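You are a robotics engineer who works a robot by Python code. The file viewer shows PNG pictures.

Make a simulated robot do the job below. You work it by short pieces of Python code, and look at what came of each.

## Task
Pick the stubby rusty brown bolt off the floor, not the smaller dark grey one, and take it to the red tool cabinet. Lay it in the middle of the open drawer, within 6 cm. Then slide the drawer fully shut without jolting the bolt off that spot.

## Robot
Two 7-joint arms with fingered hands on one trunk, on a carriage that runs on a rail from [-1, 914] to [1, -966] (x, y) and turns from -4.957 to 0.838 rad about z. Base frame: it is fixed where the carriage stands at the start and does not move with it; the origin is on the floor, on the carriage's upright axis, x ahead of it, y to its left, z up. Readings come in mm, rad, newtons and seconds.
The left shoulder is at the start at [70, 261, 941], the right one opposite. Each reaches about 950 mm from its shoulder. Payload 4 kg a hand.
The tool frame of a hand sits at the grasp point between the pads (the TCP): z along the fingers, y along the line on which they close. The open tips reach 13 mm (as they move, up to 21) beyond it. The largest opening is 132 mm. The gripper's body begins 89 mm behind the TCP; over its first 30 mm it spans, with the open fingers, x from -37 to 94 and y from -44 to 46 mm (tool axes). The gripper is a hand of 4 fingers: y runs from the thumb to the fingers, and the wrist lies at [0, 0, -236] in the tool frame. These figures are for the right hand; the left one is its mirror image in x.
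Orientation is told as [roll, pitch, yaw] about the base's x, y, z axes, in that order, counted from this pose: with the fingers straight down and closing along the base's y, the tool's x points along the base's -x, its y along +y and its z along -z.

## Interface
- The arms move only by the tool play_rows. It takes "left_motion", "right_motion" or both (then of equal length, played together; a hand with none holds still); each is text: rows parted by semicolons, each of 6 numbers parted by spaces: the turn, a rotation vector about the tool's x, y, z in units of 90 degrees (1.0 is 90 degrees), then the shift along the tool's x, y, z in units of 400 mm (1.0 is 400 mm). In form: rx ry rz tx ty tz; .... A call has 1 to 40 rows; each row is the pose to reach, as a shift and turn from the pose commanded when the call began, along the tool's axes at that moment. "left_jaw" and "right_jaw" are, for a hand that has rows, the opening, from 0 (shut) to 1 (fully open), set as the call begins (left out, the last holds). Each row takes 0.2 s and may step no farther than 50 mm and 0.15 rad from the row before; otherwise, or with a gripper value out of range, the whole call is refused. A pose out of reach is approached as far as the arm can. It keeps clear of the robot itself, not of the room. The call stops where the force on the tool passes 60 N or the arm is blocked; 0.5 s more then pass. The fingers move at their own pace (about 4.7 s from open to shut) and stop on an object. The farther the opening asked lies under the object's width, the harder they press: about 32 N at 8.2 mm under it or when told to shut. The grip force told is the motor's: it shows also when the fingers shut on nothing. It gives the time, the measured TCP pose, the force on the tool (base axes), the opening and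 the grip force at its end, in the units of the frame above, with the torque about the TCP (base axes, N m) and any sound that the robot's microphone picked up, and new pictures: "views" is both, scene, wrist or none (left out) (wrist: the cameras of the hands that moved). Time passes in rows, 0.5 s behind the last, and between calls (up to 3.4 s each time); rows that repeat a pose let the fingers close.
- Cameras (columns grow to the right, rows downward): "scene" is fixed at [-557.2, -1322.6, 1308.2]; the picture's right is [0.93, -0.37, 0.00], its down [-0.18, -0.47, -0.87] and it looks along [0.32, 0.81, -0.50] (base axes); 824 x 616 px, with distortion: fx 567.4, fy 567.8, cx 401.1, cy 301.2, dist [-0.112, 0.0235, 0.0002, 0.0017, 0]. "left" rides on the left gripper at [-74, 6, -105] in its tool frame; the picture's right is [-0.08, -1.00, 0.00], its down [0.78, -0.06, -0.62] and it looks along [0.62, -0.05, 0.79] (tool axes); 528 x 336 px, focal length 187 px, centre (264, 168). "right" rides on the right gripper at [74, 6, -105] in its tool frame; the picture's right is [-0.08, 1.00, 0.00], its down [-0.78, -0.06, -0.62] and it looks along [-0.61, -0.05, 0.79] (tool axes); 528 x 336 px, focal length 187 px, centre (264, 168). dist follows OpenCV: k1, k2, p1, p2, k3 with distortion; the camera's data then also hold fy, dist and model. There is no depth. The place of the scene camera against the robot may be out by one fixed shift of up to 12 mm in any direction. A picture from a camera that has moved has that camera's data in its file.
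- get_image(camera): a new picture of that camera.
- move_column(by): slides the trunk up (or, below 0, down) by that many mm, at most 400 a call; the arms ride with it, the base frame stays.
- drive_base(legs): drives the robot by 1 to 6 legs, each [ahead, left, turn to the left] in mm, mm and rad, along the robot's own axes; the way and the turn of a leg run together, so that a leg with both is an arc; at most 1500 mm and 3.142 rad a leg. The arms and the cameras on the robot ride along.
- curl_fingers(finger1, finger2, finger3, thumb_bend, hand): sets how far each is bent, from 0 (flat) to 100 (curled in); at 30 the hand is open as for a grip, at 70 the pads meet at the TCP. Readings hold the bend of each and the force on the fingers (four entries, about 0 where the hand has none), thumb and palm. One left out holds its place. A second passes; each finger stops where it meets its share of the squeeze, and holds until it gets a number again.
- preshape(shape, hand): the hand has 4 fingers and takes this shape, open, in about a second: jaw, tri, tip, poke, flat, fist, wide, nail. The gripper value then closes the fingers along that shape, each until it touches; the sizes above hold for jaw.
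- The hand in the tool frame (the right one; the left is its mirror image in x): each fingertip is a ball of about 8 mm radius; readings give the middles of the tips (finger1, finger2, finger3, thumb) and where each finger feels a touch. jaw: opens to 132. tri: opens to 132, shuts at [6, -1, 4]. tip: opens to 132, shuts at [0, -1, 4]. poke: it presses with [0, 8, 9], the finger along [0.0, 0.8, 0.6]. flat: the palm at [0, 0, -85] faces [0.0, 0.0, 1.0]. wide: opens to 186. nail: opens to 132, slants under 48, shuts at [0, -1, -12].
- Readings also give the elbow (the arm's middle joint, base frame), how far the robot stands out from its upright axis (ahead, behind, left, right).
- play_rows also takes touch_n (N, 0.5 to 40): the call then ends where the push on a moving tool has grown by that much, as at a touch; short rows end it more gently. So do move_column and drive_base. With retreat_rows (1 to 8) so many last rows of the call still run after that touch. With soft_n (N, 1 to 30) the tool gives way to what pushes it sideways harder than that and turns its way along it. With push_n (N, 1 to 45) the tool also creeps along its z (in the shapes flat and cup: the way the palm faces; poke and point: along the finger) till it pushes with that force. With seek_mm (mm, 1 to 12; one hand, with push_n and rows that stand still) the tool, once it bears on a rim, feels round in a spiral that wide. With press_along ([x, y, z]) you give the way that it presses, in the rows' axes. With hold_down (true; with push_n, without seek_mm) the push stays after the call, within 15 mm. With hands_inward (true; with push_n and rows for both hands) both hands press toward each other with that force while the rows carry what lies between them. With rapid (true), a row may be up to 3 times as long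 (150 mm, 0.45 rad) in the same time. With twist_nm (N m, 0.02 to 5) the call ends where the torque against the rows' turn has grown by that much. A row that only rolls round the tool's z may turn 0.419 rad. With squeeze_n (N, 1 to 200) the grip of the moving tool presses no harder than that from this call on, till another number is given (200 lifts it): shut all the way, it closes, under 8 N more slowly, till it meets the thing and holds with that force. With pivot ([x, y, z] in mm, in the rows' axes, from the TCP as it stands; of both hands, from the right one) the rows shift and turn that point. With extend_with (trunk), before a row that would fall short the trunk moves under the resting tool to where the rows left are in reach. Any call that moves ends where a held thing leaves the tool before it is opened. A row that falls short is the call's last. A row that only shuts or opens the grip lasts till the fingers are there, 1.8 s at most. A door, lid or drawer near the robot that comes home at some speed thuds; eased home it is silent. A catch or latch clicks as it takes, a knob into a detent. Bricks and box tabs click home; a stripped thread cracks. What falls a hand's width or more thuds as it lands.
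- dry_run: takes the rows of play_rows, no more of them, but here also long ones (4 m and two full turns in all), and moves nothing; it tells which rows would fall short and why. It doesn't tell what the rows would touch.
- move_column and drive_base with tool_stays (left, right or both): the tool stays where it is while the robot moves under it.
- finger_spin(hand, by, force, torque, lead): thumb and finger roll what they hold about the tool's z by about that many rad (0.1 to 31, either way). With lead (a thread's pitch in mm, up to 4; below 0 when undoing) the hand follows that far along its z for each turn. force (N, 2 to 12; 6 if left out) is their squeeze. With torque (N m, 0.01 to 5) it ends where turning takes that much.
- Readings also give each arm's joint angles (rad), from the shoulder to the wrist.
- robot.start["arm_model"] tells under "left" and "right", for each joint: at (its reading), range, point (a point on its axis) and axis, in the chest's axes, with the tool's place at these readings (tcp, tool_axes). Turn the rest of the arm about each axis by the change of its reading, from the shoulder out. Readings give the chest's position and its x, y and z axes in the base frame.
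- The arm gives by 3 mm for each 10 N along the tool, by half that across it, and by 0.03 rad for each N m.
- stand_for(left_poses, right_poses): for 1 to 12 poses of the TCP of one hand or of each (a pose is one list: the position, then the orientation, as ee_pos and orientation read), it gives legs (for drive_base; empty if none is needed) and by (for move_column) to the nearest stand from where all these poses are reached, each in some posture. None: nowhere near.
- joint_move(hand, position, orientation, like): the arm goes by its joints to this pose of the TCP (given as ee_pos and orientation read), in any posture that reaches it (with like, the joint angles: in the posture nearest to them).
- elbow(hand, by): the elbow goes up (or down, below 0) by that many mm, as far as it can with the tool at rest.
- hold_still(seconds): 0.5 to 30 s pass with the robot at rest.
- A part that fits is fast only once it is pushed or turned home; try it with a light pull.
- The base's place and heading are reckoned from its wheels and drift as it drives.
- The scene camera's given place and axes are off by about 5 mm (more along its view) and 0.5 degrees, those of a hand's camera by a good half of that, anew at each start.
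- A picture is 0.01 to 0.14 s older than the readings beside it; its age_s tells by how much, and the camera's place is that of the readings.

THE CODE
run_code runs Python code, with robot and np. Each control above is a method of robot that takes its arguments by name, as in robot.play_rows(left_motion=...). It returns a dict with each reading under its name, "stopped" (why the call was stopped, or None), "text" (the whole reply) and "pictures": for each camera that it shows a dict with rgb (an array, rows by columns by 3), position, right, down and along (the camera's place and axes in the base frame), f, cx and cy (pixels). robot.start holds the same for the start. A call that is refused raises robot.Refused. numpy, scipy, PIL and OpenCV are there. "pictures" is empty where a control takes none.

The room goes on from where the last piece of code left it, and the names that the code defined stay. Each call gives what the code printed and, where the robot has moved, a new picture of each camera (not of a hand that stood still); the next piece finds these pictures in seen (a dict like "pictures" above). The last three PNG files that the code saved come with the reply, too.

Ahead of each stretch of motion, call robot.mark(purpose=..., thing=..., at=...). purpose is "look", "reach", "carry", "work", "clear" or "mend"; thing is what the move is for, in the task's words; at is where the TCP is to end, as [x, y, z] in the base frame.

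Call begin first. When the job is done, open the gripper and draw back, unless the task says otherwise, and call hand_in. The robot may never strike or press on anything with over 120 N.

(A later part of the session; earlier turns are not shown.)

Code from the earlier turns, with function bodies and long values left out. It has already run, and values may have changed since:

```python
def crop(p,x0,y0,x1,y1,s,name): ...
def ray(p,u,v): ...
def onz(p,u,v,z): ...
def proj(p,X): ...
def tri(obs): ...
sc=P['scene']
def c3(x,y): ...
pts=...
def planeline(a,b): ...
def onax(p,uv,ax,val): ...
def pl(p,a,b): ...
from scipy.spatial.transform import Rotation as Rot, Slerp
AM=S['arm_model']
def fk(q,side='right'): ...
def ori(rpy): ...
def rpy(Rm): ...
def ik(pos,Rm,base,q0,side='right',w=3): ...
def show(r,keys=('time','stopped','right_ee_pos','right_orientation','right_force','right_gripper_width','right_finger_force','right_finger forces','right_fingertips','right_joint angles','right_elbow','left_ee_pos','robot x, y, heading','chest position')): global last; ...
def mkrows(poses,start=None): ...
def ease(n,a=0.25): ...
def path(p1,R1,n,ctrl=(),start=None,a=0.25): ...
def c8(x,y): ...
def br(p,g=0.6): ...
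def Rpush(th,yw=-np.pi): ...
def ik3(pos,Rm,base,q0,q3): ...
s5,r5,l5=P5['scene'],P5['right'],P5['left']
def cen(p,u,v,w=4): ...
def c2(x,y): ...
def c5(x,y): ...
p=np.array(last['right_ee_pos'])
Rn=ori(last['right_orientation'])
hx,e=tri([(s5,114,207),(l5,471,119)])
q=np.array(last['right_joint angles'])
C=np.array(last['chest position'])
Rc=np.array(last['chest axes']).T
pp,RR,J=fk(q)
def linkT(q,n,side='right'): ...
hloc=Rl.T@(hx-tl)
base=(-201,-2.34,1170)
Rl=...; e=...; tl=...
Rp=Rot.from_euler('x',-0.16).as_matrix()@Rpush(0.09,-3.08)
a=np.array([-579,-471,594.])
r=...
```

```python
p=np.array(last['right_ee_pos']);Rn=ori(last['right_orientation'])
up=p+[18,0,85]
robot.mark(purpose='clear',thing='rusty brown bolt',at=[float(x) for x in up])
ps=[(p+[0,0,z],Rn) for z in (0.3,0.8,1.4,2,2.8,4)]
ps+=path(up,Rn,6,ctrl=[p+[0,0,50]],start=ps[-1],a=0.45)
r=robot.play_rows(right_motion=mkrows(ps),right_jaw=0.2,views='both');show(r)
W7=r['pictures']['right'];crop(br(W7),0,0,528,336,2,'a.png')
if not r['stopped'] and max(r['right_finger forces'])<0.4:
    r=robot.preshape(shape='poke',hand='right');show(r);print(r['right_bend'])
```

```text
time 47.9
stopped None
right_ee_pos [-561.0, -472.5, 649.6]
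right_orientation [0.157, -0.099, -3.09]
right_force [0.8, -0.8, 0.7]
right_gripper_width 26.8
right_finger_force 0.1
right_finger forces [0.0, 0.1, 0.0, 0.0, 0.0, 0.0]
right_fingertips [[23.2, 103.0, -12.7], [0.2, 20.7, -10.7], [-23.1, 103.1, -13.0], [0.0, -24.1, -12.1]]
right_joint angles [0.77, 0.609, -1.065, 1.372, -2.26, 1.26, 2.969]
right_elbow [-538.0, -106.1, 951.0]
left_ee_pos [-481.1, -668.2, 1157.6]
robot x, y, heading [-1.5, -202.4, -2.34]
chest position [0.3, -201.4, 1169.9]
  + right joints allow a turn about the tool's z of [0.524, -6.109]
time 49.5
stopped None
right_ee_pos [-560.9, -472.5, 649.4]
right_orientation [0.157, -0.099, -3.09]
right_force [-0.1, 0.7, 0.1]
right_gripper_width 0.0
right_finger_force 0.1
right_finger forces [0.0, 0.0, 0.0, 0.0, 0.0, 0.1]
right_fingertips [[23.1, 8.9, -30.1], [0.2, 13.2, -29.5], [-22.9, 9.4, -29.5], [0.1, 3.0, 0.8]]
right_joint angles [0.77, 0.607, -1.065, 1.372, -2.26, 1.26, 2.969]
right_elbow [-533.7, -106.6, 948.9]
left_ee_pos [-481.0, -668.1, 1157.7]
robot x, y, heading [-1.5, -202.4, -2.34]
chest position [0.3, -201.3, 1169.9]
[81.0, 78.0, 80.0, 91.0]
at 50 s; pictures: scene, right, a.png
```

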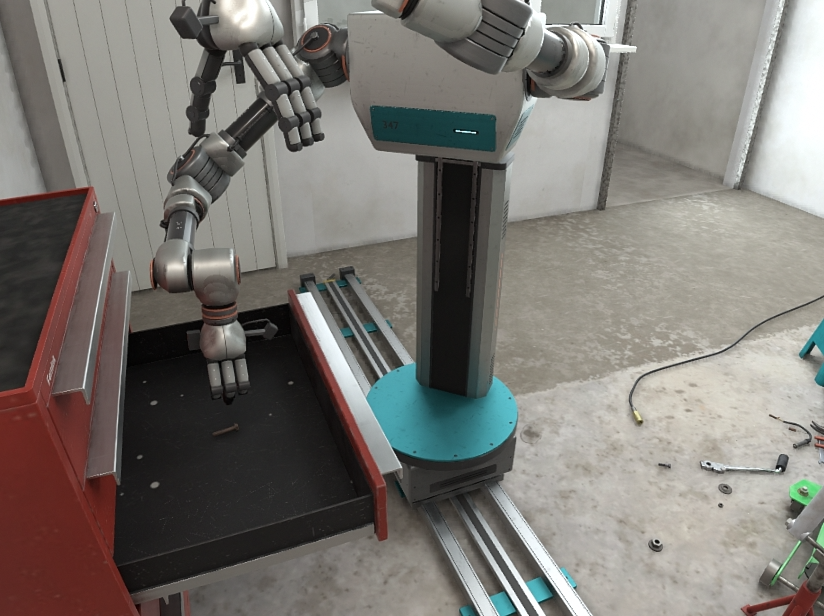

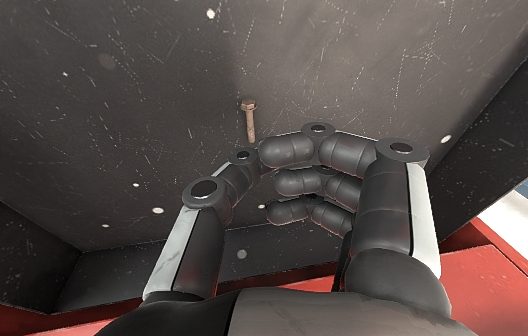

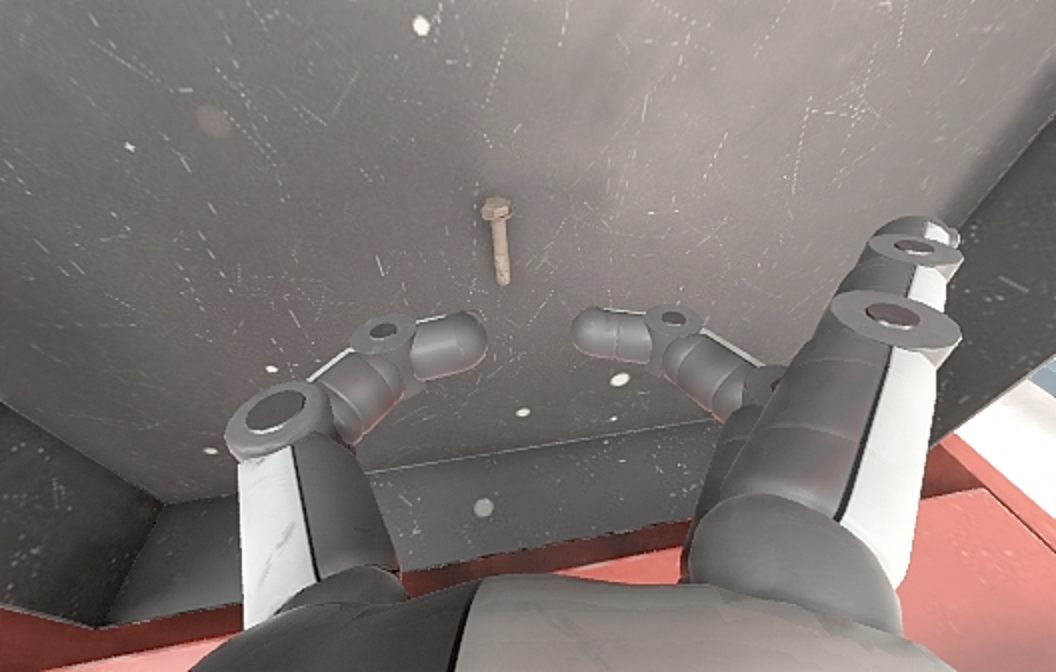

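```python
P7=dict(seen)
bh,e=tri([(W7,*c2(495,203)),(P7['scene'],238,427)]);bt,e2=tri([(W7,*c2(504,282)),(P7['scene'],213,433.5)]);print(bh,e,bt,e2)
for uv in [(495,200),(504,283)]: print(onz(W7,*c2(*uv),573))
for uv in [(163,503),(0,402),(1056,116),(960,222),(372,471),(715,420)]: print(uv,onz(W7,*c2(*uv),568))
print('spot',tri([(W7,*c2(421,26)),(r5,*cen(r5,249,15,6))]),tri([(W7,*c2(271,369)),(r5,*cen(r5,187,148,6))]))
p=np.array(last['right_ee_pos']);Rn=ori(last['right_orientation']);w=P7['right']
for uv in [(243,155),(203,189),(317,128),(401,148)]:
    o,d=ray(w,*uv);o=Rn.T@(o-p);d=Rn.T@d;print('knuckle',o+d*(10-o[0])/d[0])
q=np.array(last['right_joint angles'])
for th,yw in [(0.7,-2.2),(0.8,-2.0),(0.8,-1.7)]:
    Rq=Rpush(th,yw)
    ps=path([-295,-471,662],Rq,18,ctrl=[[-520,-471,775],[-270,-471,790]])
    ps+=[(np.array([x,-471,662.]),Rq) for x in range(-340,-711,-40)]
    print(th,yw,robot.dry_run(right_motion=mkrows(ps))['text'])
    for q3 in (-1.05,-1.5,-1.9):
        qq=q
        for i,(a,b) in enumerate(ps):
            if i%2==0 and i<17: continue
            qq,e,el,wr=ik3(a,b,base,qq,q3)
            if i in (17,22,27):
                Rl,tl=linkT(qq,5);print('   ',q3,a,qq.round(2),el.round(),wr.round(),(Rl@hloc+tl).round())
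```

```text
[-551.981 -468.295  572.185] [1.5, 1.5] [-598.953 -469.777  571.301] [2.0, 2.0]
[-548.646 -468.778  573.   ]
[-596.212 -470.322  573.   ]
(163, 503) [-781.377 -178.453  568.   ]
(0, 402) [-645.223 -177.941  568.   ]
(1056, 116) [-529.308 -772.928  568.   ]
(960, 222) [-589.393 -767.274  568.   ]
(372, 471) [-781.875 -344.476  568.   ]
(715, 420) [-785.633 -666.848  568.   ]
spot (array([-486.434, -445.432,  548.231]), [0.8, 0.8]) (array([-735.444, -280.679,  493.87 ]), [22.3, 22.3])
knuckle [ 10.    -13.077  -5.134]
knuckle [ 10.    -31.678 -34.831]
knuckle [10.    40.957 25.131]
knuckle [10.    83.876 -8.788]
0.7 -2.2 right hand would fall short: row 10, 11, 12, 13, 14, 15, 16 (row 10: joint 6, 7 at its end (1 is at the shoulder); short by 6.0 mm and 0.017 rad; another posture of the arm reaches the last pose; with extend_with the robot looks for a place from which the rows are in reach)
right fingertips at the last pose, as now bent (base frame): [[-664.0, -456.0, 672.0], [-672.0, -477.0, 679.0], [-685.0, -494.0, 690.0], [-698.0, -471.0, 660.0]]
    -1.05 [-295. -471.  662.] [ 0.25  0.   -1.05  1.76 -3.65  2.02  2.25] [-293. -166.  813.] [-143. -471.  843.] [-205. -491.  922.]
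    -1.05 [-500. -471.  662.] [ 0.58  0.34 -1.05  1.65 -3.17  1.79  2.32] [-455. -152.  878.] [-348. -471.  843.] [-411. -502.  918.]
    -1.05 [-700. -471.  662.] [ 0.81  0.49 -1.05  1.24 -2.93  1.38  2.16] [-523. -151.  944.] [-548. -471.  843.] [-620. -492.  914.]
    -1.5 [-295. -471.  662.] [ 0.7   0.05 -1.5   1.63 -3.01  2.07  2.79] [-395. -251.  885.] [-143. -471.  843.] [-187. -538.  908.]
    -1.5 [-500. -471.  662.] [ 0.91  0.38 -1.5   1.57 -2.81  1.72  2.66] [-512. -199.  953.] [-348. -471.  843.] [-399. -534.  907.]
    -1.5 [-700. -471.  662.] [ 1.05  0.51 -1.5   1.19 -2.67  1.29  2.39] [-553. -176. 1003.] [-548. -471.  843.] [-615. -515.  908.]
    -1.9 [-295. -471.  662.] [ 1.03 -0.06 -1.9   1.53 -2.5   1.89  3.18] [-417. -330.  971.] [-143. -471.  843.] [-162. -564.  884.]
    -1.9 [-500. -471.  662.] [ 1.19  0.3  -1.9   1.52 -2.51  1.58  2.92] [-527. -254. 1024.] [-348. -471.  843.] [-386. -554.  891.]
    -1.9 [-700. -471.  662.] [ 1.26  0.45 -1.9   1.14 -2.43  1.17  2.56] [-562. -211. 1053.] [-548. -471.  843.] [-610. -531.  899.]
0.8 -2.0 right hand would fall short: row 11, 12, 13, 14 (row 11: joint 6, 7 at its end (1 is at the shoulder); short by 27.0 mm and 0.105 rad; another posture of the arm reaches the last pose; with extend_with the robot looks for a place from which the rows are in reach)
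right fingertips at the last pose, as now bent (base frame): [[-666.0, -453.0, 671.0], [-670.0, -475.0, 675.0], [-679.0, -494.0, 684.0], [-698.0, -471.0, 660.0]]
    -1.05 [-295. -471.  662.] [ 0.2  -0.04 -1.05  1.73 -3.83  2.    2.01] [-268. -161.  809.] [-125. -471.  827.] [-180. -487.  912.]
    -1.05 [-500. -471.  662.] [ 0.54  0.31 -1.05  1.65 -3.32  1.82  2.11] [-439. -152.  867.] [-330. -471.  827.] [-386. -500.  909.]
    -1.05 [-700. -471.  662.] [ 0.77  0.47 -1.05  1.27 -3.07  1.4   2.01] [-515. -151.  934.] [-530. -471.  827.] [-594. -497.  904.]
    -1.5 [-295. -471.  662.] [ 0.65  0.02 -1.5   1.6  -3.16  2.13  2.54] [-377. -250.  874.] [-125. -471.  827.] [-165. -533.  899.]
    -1.5 [-500. -471.  662.] [ 0.88  0.35 -1.5   1.57 -2.93  1.79  2.47] [-500. -203.  941.] [-330. -471.  827.] [-375. -533.  897.]
    -1.5 [-700. -471.  662.] [ 1.02  0.49 -1.5   1.21 -2.8   1.34  2.25] [-547. -179.  993.] [-530. -471.  827.] [-588. -520.  897.]
    -1.9 [-295. -471.  662.] [ 0.98 -0.09 -1.9   1.49 -2.6   1.98  2.96] [-400. -331.  958.] [-125. -471.  827.] [-142. -562.  873.]
    -1.9 [-500. -471.  662.] [ 1.15  0.26 -1.9   1.5  -2.6   1.66  2.75] [-515. -261. 1011.] [-330. -471.  827.] [-361. -555.  879.]
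    -1.9 [-700. -471.  662.] [ 1.23  0.43 -1.9   1.16 -2.56  1.24  2.44] [-556. -217. 1044.] [-530. -471.  827.] [-583. -537.  887.]
0.8 -1.7 every row is in reach
right fingertips at the last pose, as now bent (base frame): [[-670.0, -448.0, 675.0], [-669.0, -471.0, 674.0], [-674.0, -494.0, 679.0], [-698.0, -470.0, 660.0]]
    -1.05 [-295. -471.  662.] [ 0.2  -0.04 -1.05  1.73 -3.83  2.    1.71] [-268. -161.  809.] [-125. -471.  827.] [-180. -487.  912.]
    -1.05 [-500. -471.  662.] [ 0.54  0.31 -1.05  1.65 -3.32  1.82  1.81] [-439. -152.  867.] [-330. -471.  827.] [-386. -500.  909.]
    -1.05 [-700. -471.  662.] [ 0.77  0.47 -1.05  1.27 -3.07  1.4   1.71] [-515. -151.  934.] [-530. -471.  827.] [-594. -497.  904.]
    -1.5 [-295. -471.  662.] [ 0.65  0.02 -1.5   1.6  -3.16  2.13  2.24] [-377. -250.  874.] [-125. -471.  827.] [-165. -533.  899.]
    -1.5 [-500. -471.  662.] [ 0.88  0.35 -1.5   1.57 -2.93  1.79  2.17] [-500. -203.  941.] [-330. -471.  827.] [-375. -533.  897.]
    -1.5 [-700. -471.  662.] [ 1.02  0.49 -1.5   1.21 -2.8   1.34  1.95] [-547. -179.  993.] [-530. -471.  827.] [-588. -520.  897.]
    -1.9 [-295. -471.  662.] [ 0.98 -0.09 -1.9   1.49 -2.6   1.98  2.66] [-400. -331.  958.] [-125. -471.  827.] [-142. -562.  873.]
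    -1.9 [-500. -471.  662.] [ 1.15  0.26 -1.9   1.5  -2.6   1.66  2.45] [-515. -261. 1011.] [-330. -471.  827.] [-361. -555.  879.]
    -1.9 [-700. -471.  662.] [ 1.23  0.43 -1.9   1.16 -2.56  1.24  2.14] [-556. -217. 1044.] [-530. -471.  827.] [-583. -537.  887.]
at 50 s; pictures: scene
```

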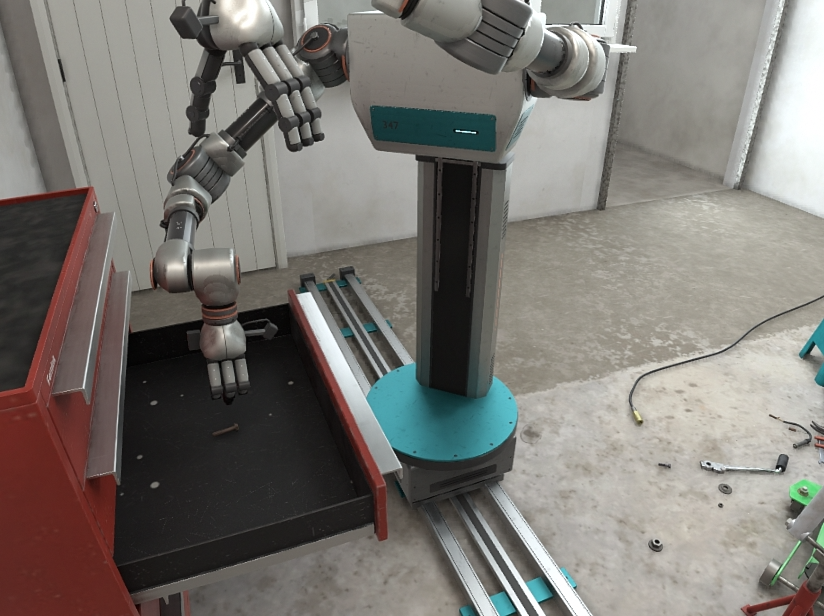

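```python
Rq=Rot.from_euler('x',-0.22).as_matrix()@Rpush(0.7,-1.62)
pre=np.array([-296,-471,652.])
arc=path(pre,Rq,18,ctrl=[[-520,-471,770],[-275,-471,790]])
ps=arc+[(np.array([x,-471,652.]),Rq) for x in range(-340,-711,-40)]
d=robot.dry_run(right_motion=mkrows(ps))['text'];print(d)
print([a.round().tolist() for a,b in arc])
ok=True
for q3 in (-1.3,-1.7):
    qq=q
    for i,(a,b) in enumerate(ps):
        qq,e,el,wr=ik3(a,b,base,qq,q3);Rl,tl=linkT(qq,5);hh=Rl@hloc+tl
        ok&=hh[0]>-670
        if i in (3,8,12,17,22,27): print('   ',q3,a.round(),qq.round(2),el.round(),wr.round(),hh.round())
if ok and 'every row' in d:
    robot.mark(purpose='reach',thing='open drawer',at=[-296,-471,652])
    r=robot.play_rows(right_motion=mkrows(arc),views='both');show(r)
    crop(br(r['pictures']['right'],.8),0,0,528,336,2,'a.png')
```

```text
every row is in reach
right fingertips at the last pose, as now bent (base frame): [[-672.0, -444.0, 664.0], [-670.0, -467.0, 667.0], [-674.0, -489.0, 675.0], [-698.0, -470.0, 650.0]]
[[-560.0, -472.0, 652.0], [-556.0, -472.0, 661.0], [-549.0, -472.0, 674.0], [-535.0, -472.0, 692.0], [-514.0, -472.0, 710.0], [-489.0, -472.0, 726.0], [-462.0, -471.0, 737.0], [-434.0, -471.0, 744.0], [-405.0, -471.0, 748.0], [-378.0, -471.0, 747.0], [-352.0, -471.0, 742.0], [-330.0, -471.0, 732.0], [-313.0, -471.0, 717.0], [-300.0, -471.0, 698.0], [-296.0, -471.0, 680.0], [-295.0, -471.0, 665.0], [-296.0, -471.0, 655.0], [-296.0, -471.0, 652.0]]
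    -1.3 [-535. -472.  692.] [ 0.96  0.63 -1.3   1.52 -2.23  1.34  3.03] [-561. -125.  993.] [-497. -445.  923.] [-590. -480.  950.]
    -1.3 [-405. -471.  748.] [ 0.91  0.4  -1.3   1.86 -2.54  1.86  2.89] [-519. -194.  959.] [-313. -458.  965.] [-379. -517. 1016.]
    -1.3 [-313. -471.  717.] [ 0.64  0.17 -1.3   1.9  -3.05  2.1   2.45] [-420. -212.  877.] [-181. -448.  912.] [-237. -498.  983.]
    -1.3 [-296. -471.  652.] [ 0.42  0.13 -1.3   1.8  -3.43  1.95  2.08] [-363. -172.  833.] [-144. -432.  828.] [-194. -474.  908.]
    -1.3 [-500. -471.  652.] [ 0.71  0.46 -1.3   1.71 -3.06  1.62  2.1 ] [-497. -140.  911.] [-348. -432.  828.] [-400. -482.  902.]
    -1.3 [-700. -471.  652.] [ 0.89  0.6  -1.3   1.31 -2.84  1.17  1.9 ] [-548. -128.  972.] [-548. -432.  828.] [-614. -470.  898.]
    -1.7 [-535. -472.  692.] [ 1.22  0.62 -1.7   1.5  -2.05  1.15  3.16] [-583. -152. 1055.] [-497. -445.  923.] [-585. -493.  946.]
    -1.7 [-405. -471.  748.] [ 1.24  0.38 -1.7   1.81 -2.27  1.64  3.15] [-548. -237. 1050.] [-313. -458.  965.] [-362. -539. 1005.]
    -1.7 [-313. -471.  717.] [ 1.03  0.12 -1.7   1.81 -2.58  1.94  2.89] [-468. -287.  973.] [-181. -448.  912.] [-209. -532.  965.]
    -1.7 [-296. -471.  652.] [ 0.8   0.09 -1.7   1.7  -2.95  1.95  2.52] [-423. -260.  907.] [-144. -432.  828.] [-169. -508.  893.]
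    -1.7 [-500. -471.  652.] [ 1.01  0.43 -1.7   1.66 -2.82  1.56  2.39] [-532. -194.  978.] [-348. -432.  828.] [-383. -505.  892.]
    -1.7 [-700. -471.  652.] [ 1.12  0.57 -1.7   1.28 -2.67  1.09  2.11] [-568. -160. 1024.] [-548. -432.  828.] [-605. -489.  892.]
time 53.5
stopped None
right_ee_pos [-295.2, -471.4, 652.2]
right_orientation [-0.694, -0.251, -1.616]
right_force [0.0, -0.2, 0.2]
right_gripper_width 0.0
right_finger_force 0.0
right_finger forces [0.0, 0.1, 0.0, 0.0, 0.1, 0.0]
right_fingertips [[23.5, 11.2, -32.8], [0.6, 10.6, -32.5], [-22.5, 11.0, -33.1], [0.6, 0.6, 4.3]]
right_joint angles [1.018, -0.019, -1.96, 1.635, -2.653, 1.845, 2.798]
right_elbow [-423.8, -318.9, 970.0]
left_ee_pos [-481.1, -668.2, 1157.6]
robot x, y, heading [-1.5, -202.4, -2.34]
chest position [-0.8, -201.6, 1171.8]
  + right joints allow a turn about the tool's z of [0.349, -6.109]
at 53 s; pictures: scene, right, a.png
```

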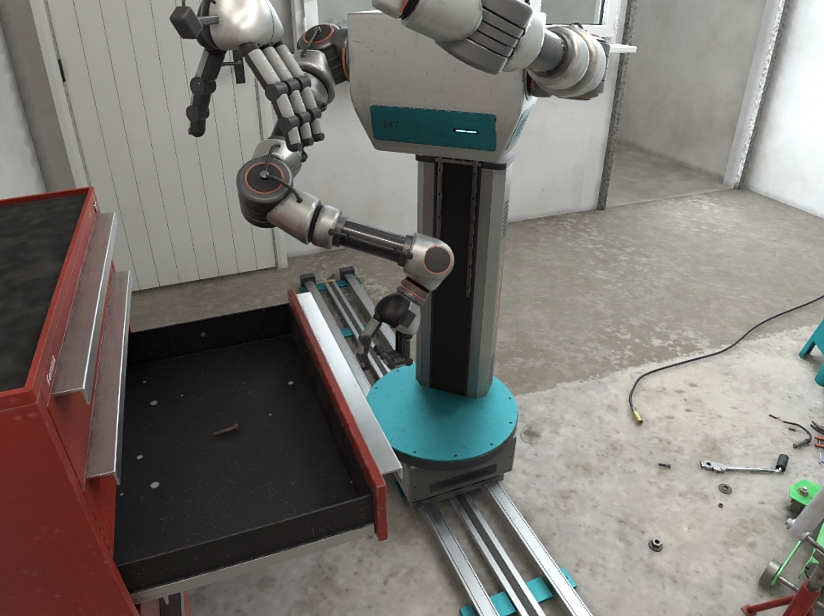

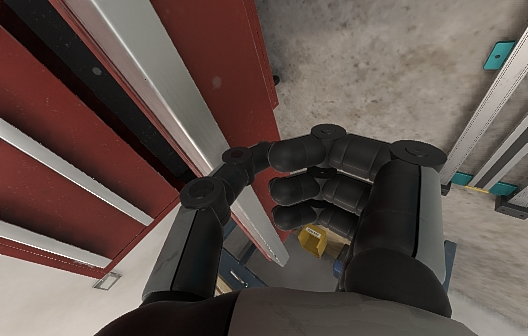

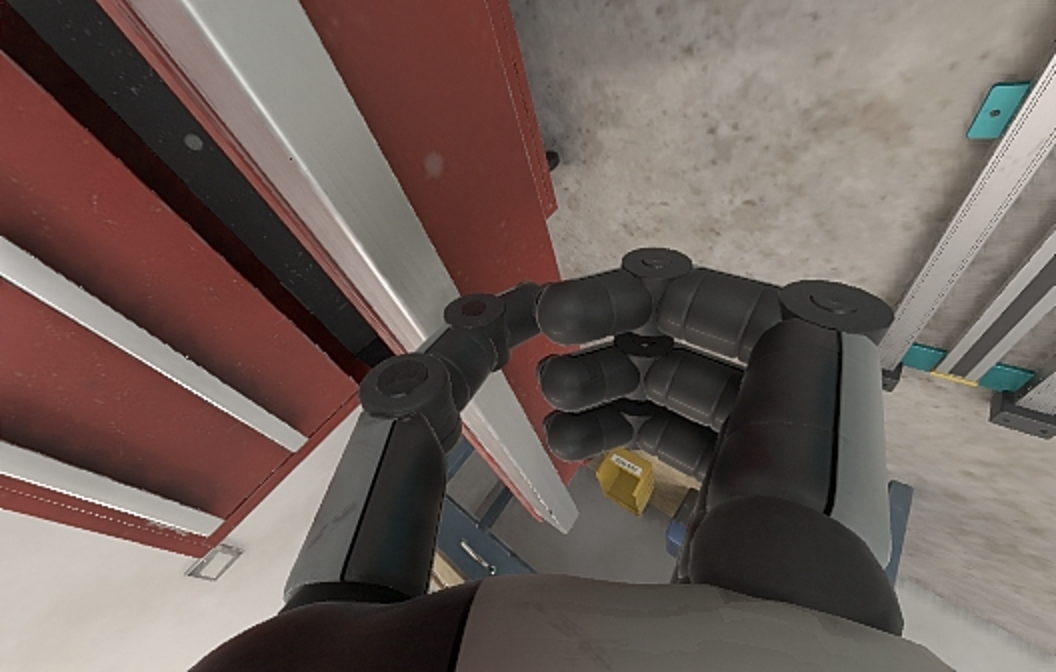

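```python
W8=r['pictures']['right'];S8=r['pictures']['scene']
for X in (-333,-338):
    print([onax(W8,c2(*uv),0,X).round() for uv in [(190,0),(330,212),(300,0),(430,240),(578,512),(566,533)]])
p=np.array(last['right_ee_pos']);Rn=ori(last['right_orientation'])
for uv in [(474,308),(400,376)]:
    o,d=ray(W8,*c2(*uv));o=Rn.T@(o-p);d=Rn.T@d;k=o+d*(11-o[0])/d[0];k[0]=0;print('knuckle',k,p+Rn@k)
print('tip',p+Rn@last['right_fingertips'][3])
for q3 in (-1.96,-1.6):
    qq=np.array(last['right_joint angles'])
    for x in (-400,-500,-600,-700):
        qq,e,el,wr=ik3([x,-471,655],Rq,base,qq,q3);Rl,tl=linkT(qq,5);print(x,qq.round(2),el.round(),(Rc@fk(qq)[2][4]+C).round(),(Rl@hloc+tl).round())
crop(br(S8,.8),330,290,440,400,8,'a.png')
```

```text
[array([-333., -375.,  672.]), array([-333., -421.,  675.]), array([-333., -380.,  651.]), array([-333., -446.,  651.]), array([-333., -750.,  653.]), array([-333., -753.,  674.])]
[array([-338., -374.,  671.]), array([-338., -422.,  673.]), array([-338., -380.,  649.]), array([-338., -449.,  649.]), array([-338., -767.,  650.]), array([-338., -769.,  672.])]
knuckle [  0.    -15.995  -7.128] [-302.752 -467.153  667.417]
knuckle [  0.    -31.597 -36.44 ] [-295.639 -459.391  698.91 ]
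tip [-297.502 -471.631  648.477]
-400 [ 1.12  0.19 -1.96  1.68 -2.65  1.68  2.7 ] [-495. -279.  999.] [-437. -357.  945.] [-261. -521.  882.]
-500 [ 1.19  0.35 -1.96  1.63 -2.65  1.49  2.57] [-539. -236. 1026.] [-504. -324.  967.] [-371. -518.  885.]
-600 [ 1.24  0.47 -1.96  1.5  -2.63  1.27  2.43] [-563. -203. 1047.] [-557. -295.  985.] [-483. -512.  887.]
-700 [ 1.27  0.52 -1.96  1.26 -2.55  1.02  2.25] [-573. -187. 1059.] [-599. -276.  997.] [-599. -501.  890.]
-400 [ 0.84  0.3  -1.6   1.74 -2.96  1.8   2.39] [-483. -209.  926.] [-432. -303.  894.] [-282. -502.  899.]
-500 [ 0.94  0.45 -1.6   1.68 -2.88  1.59  2.31] [-527. -179.  962.] [-498. -278.  921.] [-388. -500.  898.]
-600 [ 1.01  0.55 -1.6   1.53 -2.8   1.36  2.21] [-554. -156.  992.] [-552. -257.  945.] [-496. -495.  897.]
-700 [ 1.07  0.59 -1.6   1.29 -2.71  1.12  2.06] [-566. -150. 1013.] [-594. -244.  962.] [-608. -484.  897.]
at 53 s; pictures: a.png
```

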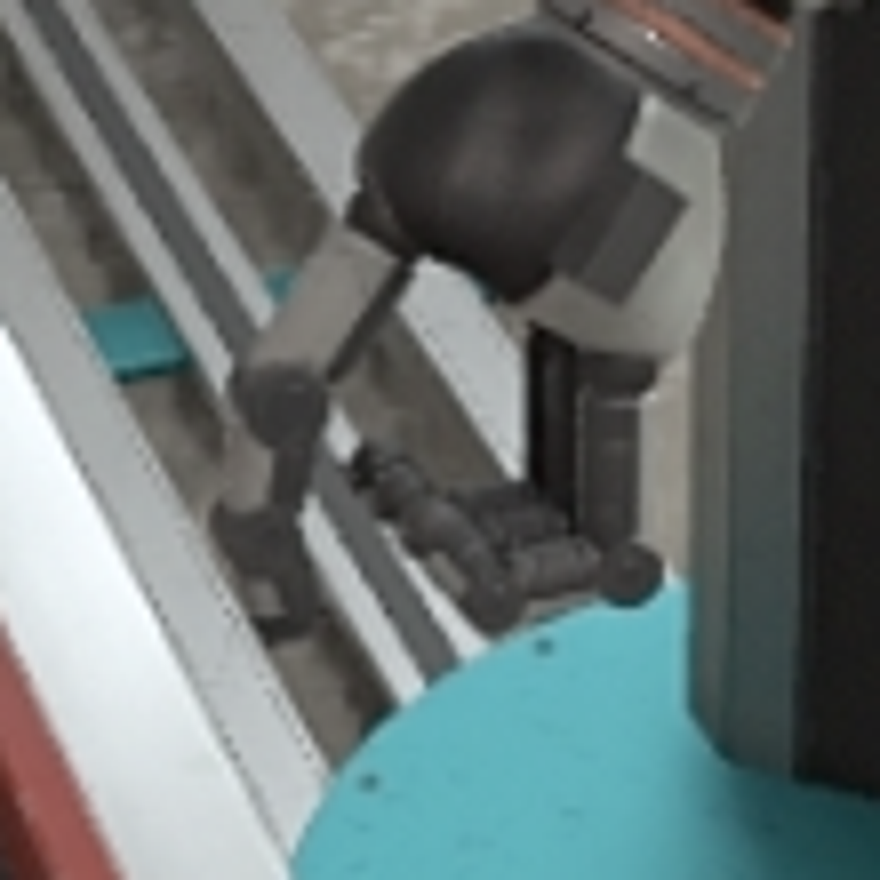

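```python
robot.mark(purpose='work',thing='open drawer',at=[-689,-471,650])
st=[5,7,5,4,4,4,4,5,6,8,10,11,12,12,12,12,12,11,10,8,6,4,2]
xs=-296-np.cumsum(st);print(xs[-1])
r=robot.play_rows(right_motion=mkrows([([x,-471,650],Rq) for x in xs],start=(pre,Rq)),views='both');show(r)
cmd=np.array([xs[-1],-471,650.])
S9=r['pictures']['scene'];crop(br(S9,.8),60,260,360,600,3,'a.png')
```

```text
-470
time 58.2
stopped None
right_ee_pos [-466.9, -471.3, 651.5]
right_orientation [-0.693, -0.251, -1.616]
right_force [3.4, -0.5, 0.1]
right_gripper_width 0.0
right_finger_force 0.1
right_finger forces [0.1, 0.0, 0.0, 0.0, 3.3, 0.0]
right_fingertips [[23.5, 11.2, -32.8], [0.6, 10.6, -32.5], [-22.5, 11.0, -33.1], [0.6, 0.6, 4.3]]
right_joint angles [1.175, 0.293, -1.977, 1.648, -2.651, 1.548, 2.635]
right_elbow [-524.5, -254.4, 1019.2]
left_ee_pos [-480.9, -668.2, 1157.7]
robot x, y, heading [-1.5, -202.4, -2.34]
chest position [0.4, -202.1, 1170.4]
  + right_touch [None, None, None, [-0.6, -24.1, -1.6]]
  + right joints allow a turn about the tool's z of [0.524, -5.934]
at 58 s; pictures: scene, right, a.png
```

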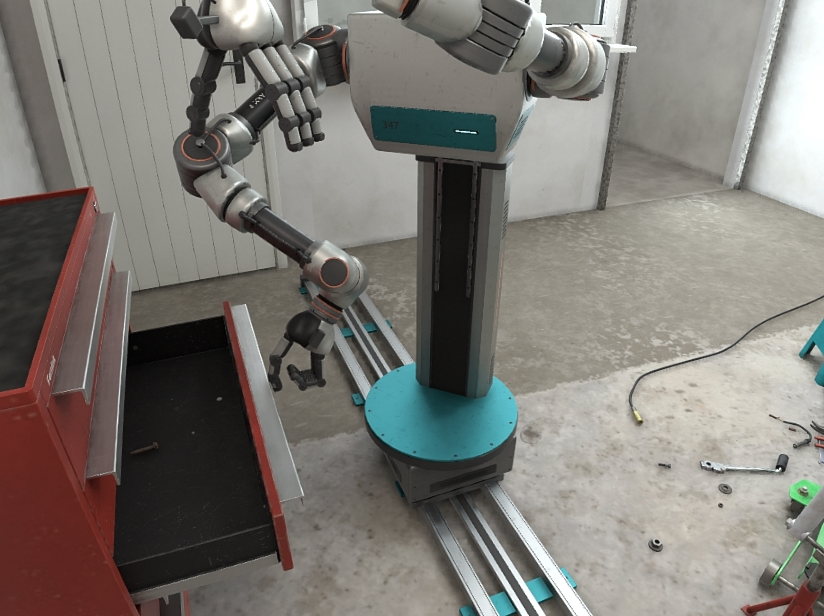

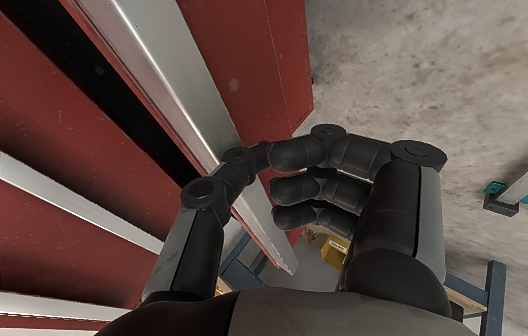

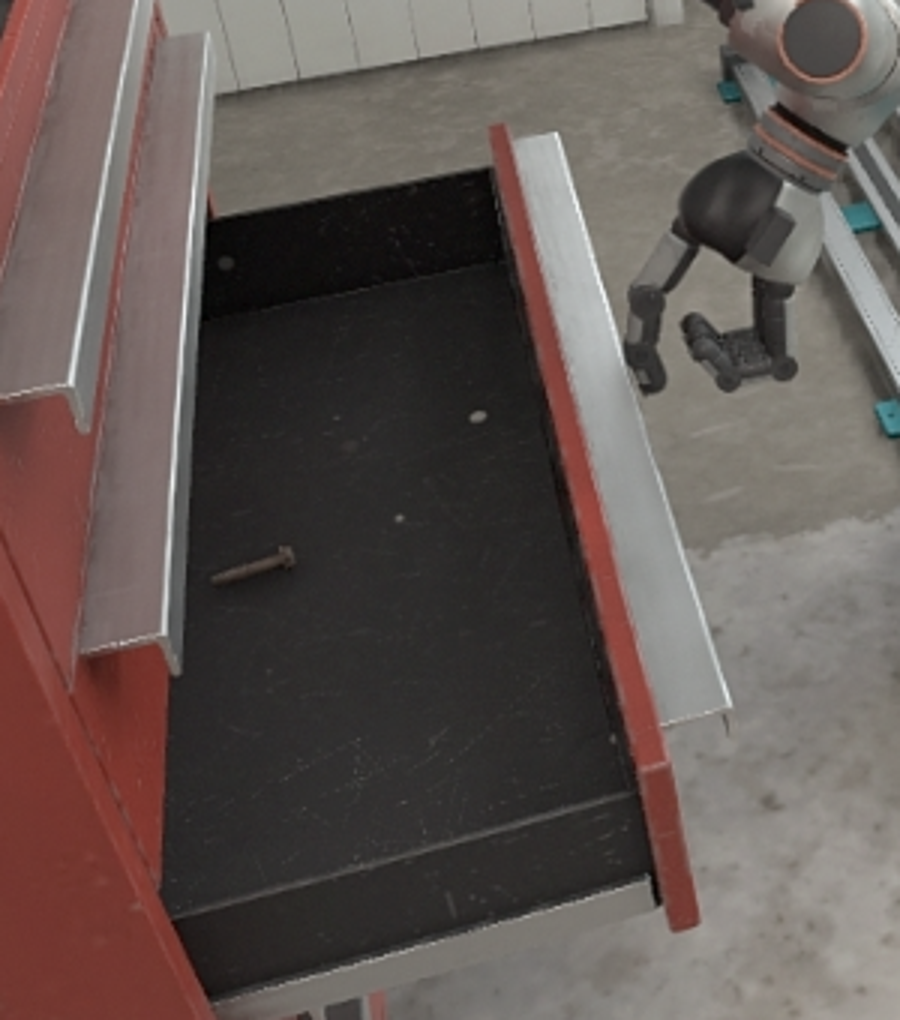

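```python
def c9(x,y): return (60+x/3-.5,260+y/3-.5)
rel0=onz(P7['scene'],236,427,570)-onz(P7['scene'],*cen(P7['scene'],270,414),570)
rel1=onz(S9,*c9(287,557),570)-onz(S9,*c9(399,518),570);print(rel0,rel1)
hn=onz(S9,*c9(731,707),672);print('handle',hn,'left to go',hn[0]+707.5)
if np.linalg.norm(rel1-rel0)<8:
    st=[2,4]+[7]*28+[5,5,4,4,4,4,3,3,3,3]
    xs=cmd[0]-np.cumsum(st);print(xs[-1])
    r=robot.play_rows(right_motion=mkrows([([x,-471,650],Rq) for x in xs],start=(cmd,Rq)),touch_n=10,views='both');show(r);print(r['text'][-400:])
    crop(br(r['pictures']['scene'],.8),40,260,280,616,3,'a.png')
```

```text
[-67.952 -14.281   0.   ] [-69.252 -12.089   0.   ]
handle [-486.003 -760.118  672.   ] left to go 221.4972549447619
-710.0
time 68.4
stopped stopped in row 37 (right hand): the force on the tool changed by as much as was asked; the commanded pose now lies on the row's line, as far along as the tool got
right_ee_pos [-689.9, -469.3, 649.8]
right_orientation [-0.694, -0.251, -1.616]
right_force [5.1, -0.2, -1.4]
right_gripper_width 0.0
right_finger_force 0.1
right_finger forces [0.0, 0.1, 0.0, 0.0, 4.9, 0.0]
right_fingertips [[23.5, 11.2, -32.8], [0.6, 10.6, -32.5], [-22.5, 11.0, -33.1], [-0.1, 1.9, 2.6]]
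right_joint angles [1.26, 0.518, -1.963, 1.286, -2.573, 1.051, 2.285]
right_elbow [-571.7, -189.3, 1056.6]
left_ee_pos [-481.3, -667.7, 1158.6]
robot x, y, heading [-1.5, -202.4, -2.338]
chest position [0.8, -202.1, 1169.9]
  + right_touch [None, None, None, [0.7, -21.4, -2.8]]
  + right joints allow a turn about the tool's z of [1.047, -5.585]
  + heard click
  + stopped in row 37 (right hand) the force on the tool changed by as much as was asked; the commanded pose now lies on the row's line, as far along as the tool got
 [-647.0, 293.0]
robot x, y, heading: [-1.5, -202.4, -2.338]
stands out: [785.0, 1039.0, 764.0, 1008.0]
chest position: [0.8, -202.1, 1169.9]
chest axes: [[-0.694, -0.72, 0.0004], [0.72, -0.694, -0.0004], [0.0006, 0.0, 1.0]]
heard: click
stopped in row 37 (right hand): the force on the tool changed by as much as was asked; the commanded pose now lies on the row's line, as far along as the tool got
at 68 s; pictures: scene, right, a.png
```

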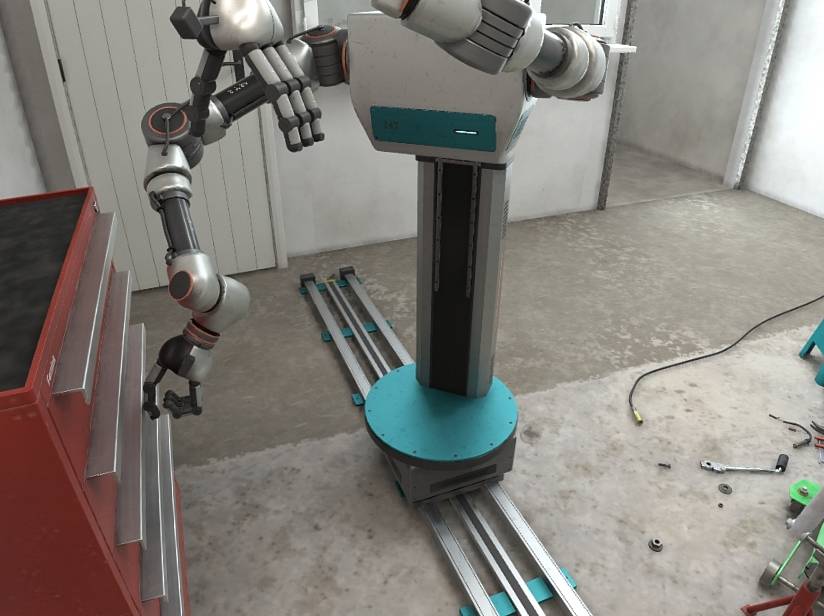

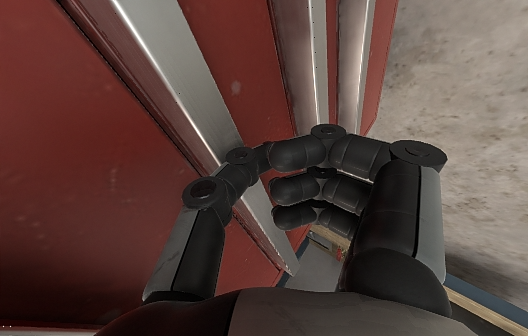

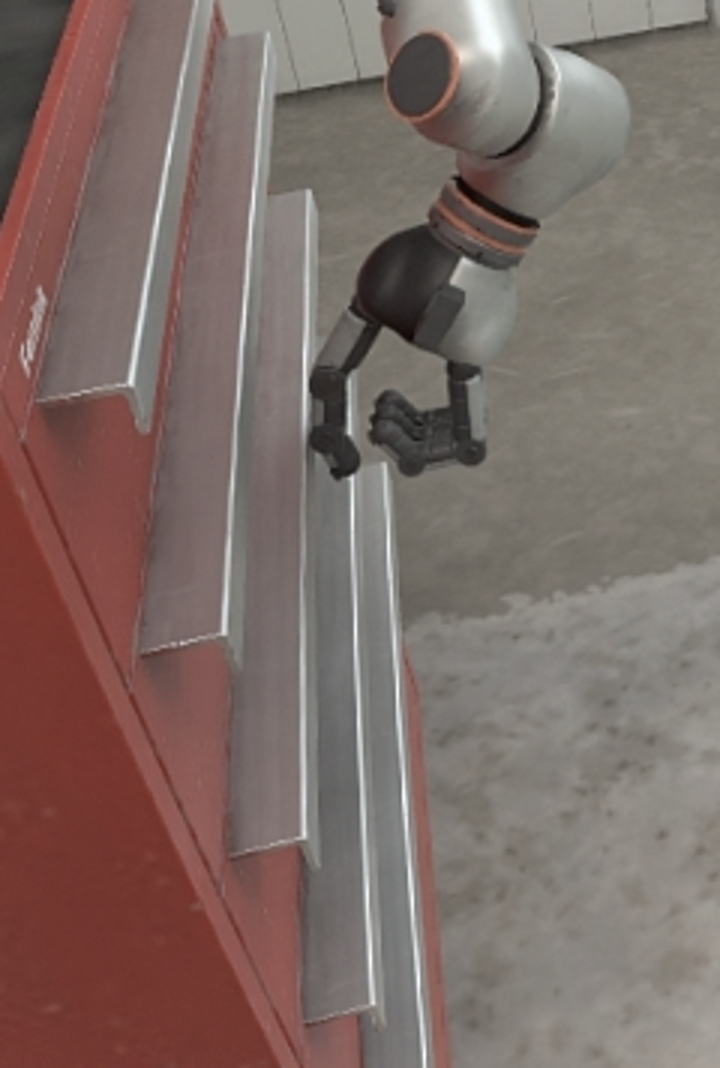

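```python
S10=r['pictures']['scene']
def c10(x,y): return (40+x/3-.5,260+y/3-.5)
E=[onax(S10,c10(*uv),1,-760.6) for uv in [(36,402),(140,653),(230,856),(303,1022)]];print(E)
gap=E[2][0]-(E[1][0]+E[3][0])/2;print('proud by',gap)
if abs(gap)<1.5:
    out=[-540,-465,700]
    robot.mark(purpose='clear',thing='drawer',at=out)
    r=robot.play_rows(right_motion=mkrows(path(out,Rq,8,ctrl=[[-610,-468,655]],a=0.4)));show(r)
    r=robot.preshape(shape='jaw',hand='right');show(r)
    S11=robot.get_image(camera='scene')['pictures']['scene'];crop(br(S11,.8),40,260,280,616,3,'a.png');crop(S11,620,420,780,560,6,'b.png')
```

```text
[array([-742.211, -760.6  ,  930.195]), array([-742.047, -760.6  ,  801.922]), array([-741.431, -760.6  ,  673.475]), array([-742.401, -760.6  ,  545.732])]
proud by 0.7930454888683016
time 70.4
stopped None
right_ee_pos [-544.2, -464.3, 700.9]
right_orientation [-0.692, -0.253, -1.605]
right_force [0.7, 0.3, 0.2]
right_gripper_width 0.0
right_finger_force 0.0
right_finger forces [0.0, 0.0, 0.1, 0.0, 0.0, 0.1]
right_fingertips [[23.5, 11.2, -32.8], [0.6, 10.6, -32.5], [-22.5, 11.0, -33.1], [1.1, -1.0, 3.2]]
right_joint angles [1.299, 0.466, -1.95, 1.721, -2.599, 1.463, 2.508]
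right_elbow [-566.7, -212.4, 1064.6]
left_ee_pos [-480.6, -668.5, 1157.1]
robot x, y, heading [-1.5, -202.4, -2.34]
chest position [1.7, -202.2, 1169.5]
  + right joints allow a turn about the tool's z of [0.873, -5.934]
time 71.3
stopped None
right_ee_pos [-544.4, -464.3, 700.6]
right_orientation [-0.692, -0.252, -1.605]
right_force [-0.6, 0.2, 0.0]
right_gripper_width 130.1
right_finger_force 0.0
right_finger forces [0.1, 0.1, 0.1, 0.0, 0.0, 0.0]
right_fingertips [[22.4, 70.8, 6.6], [-0.5, 70.4, 6.4], [-23.4, 71.5, 5.9], [-0.4, -72.7, 4.7]]
right_joint angles [1.299, 0.466, -1.95, 1.719, -2.599, 1.461, 2.506]
right_elbow [-566.7, -212.4, 1064.6]
left_ee_pos [-480.6, -668.6, 1157.1]
robot x, y, heading [-1.5, -202.4, -2.34]
chest position [1.6, -202.1, 1169.5]
at 71 s; pictures: scene, right, a.png, b.png
```

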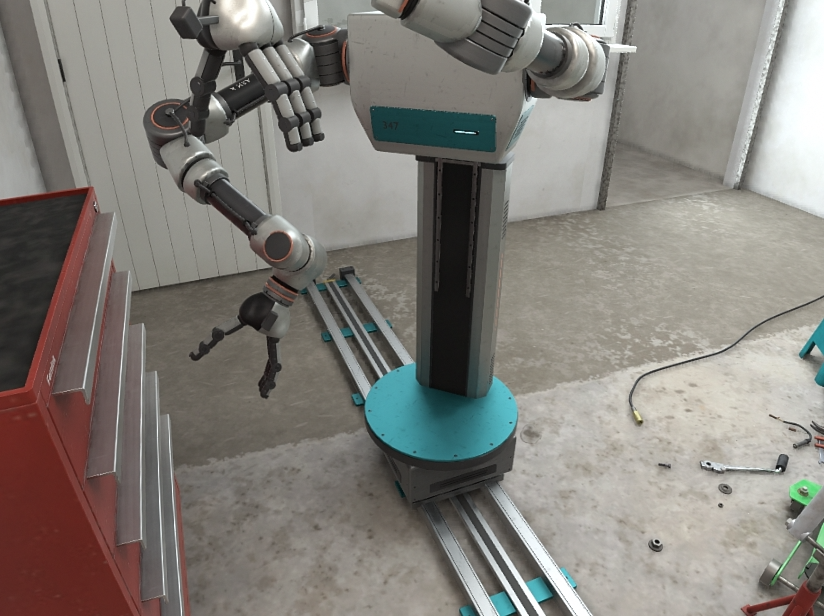

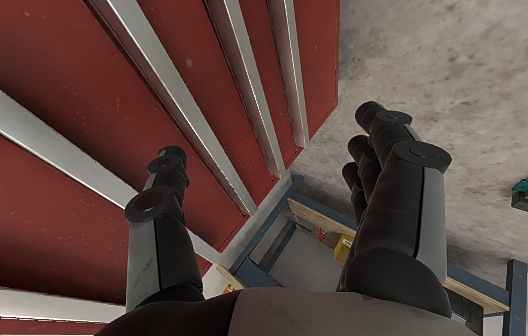

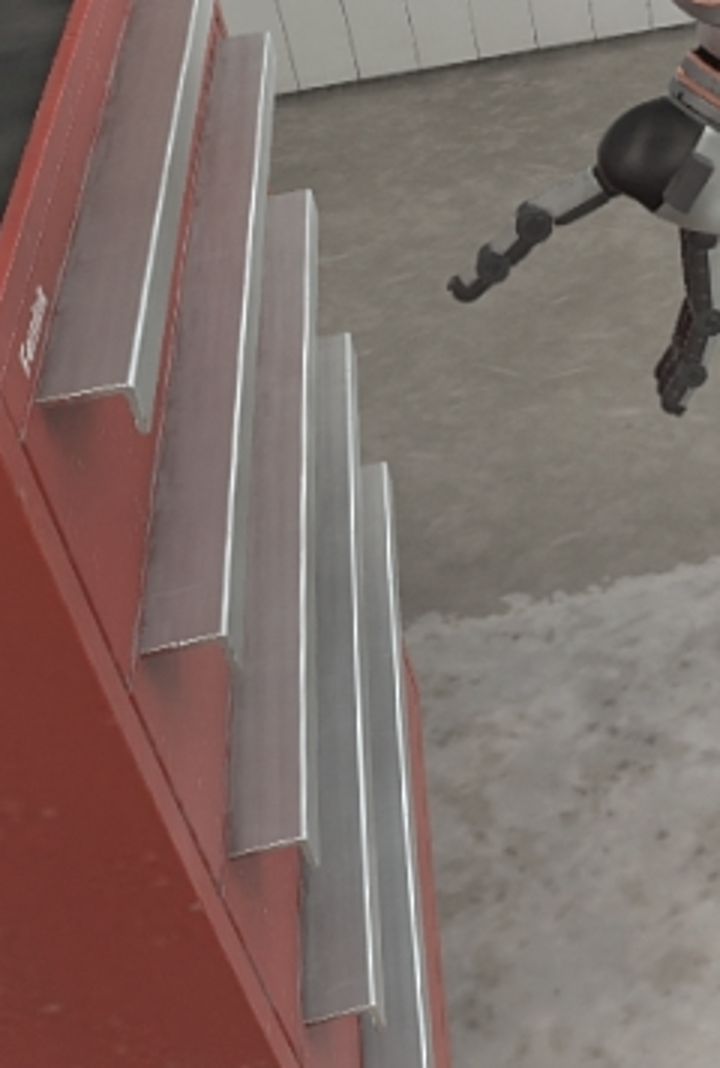

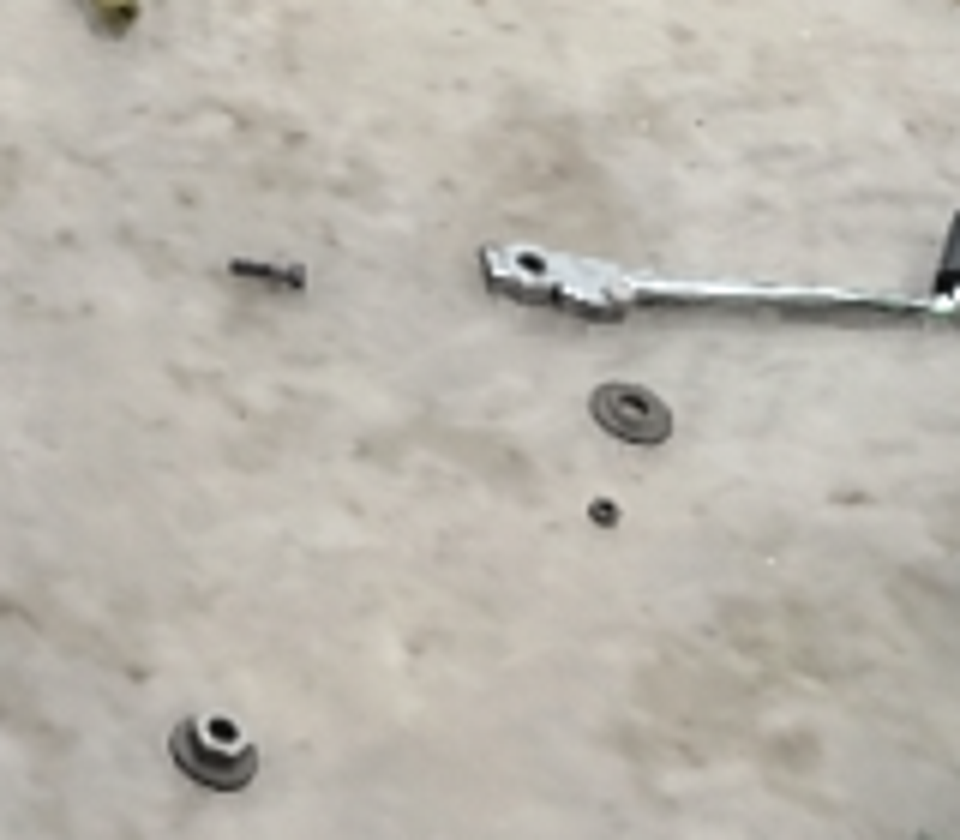

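Request:
hand_in()

```text
Handed in.
```

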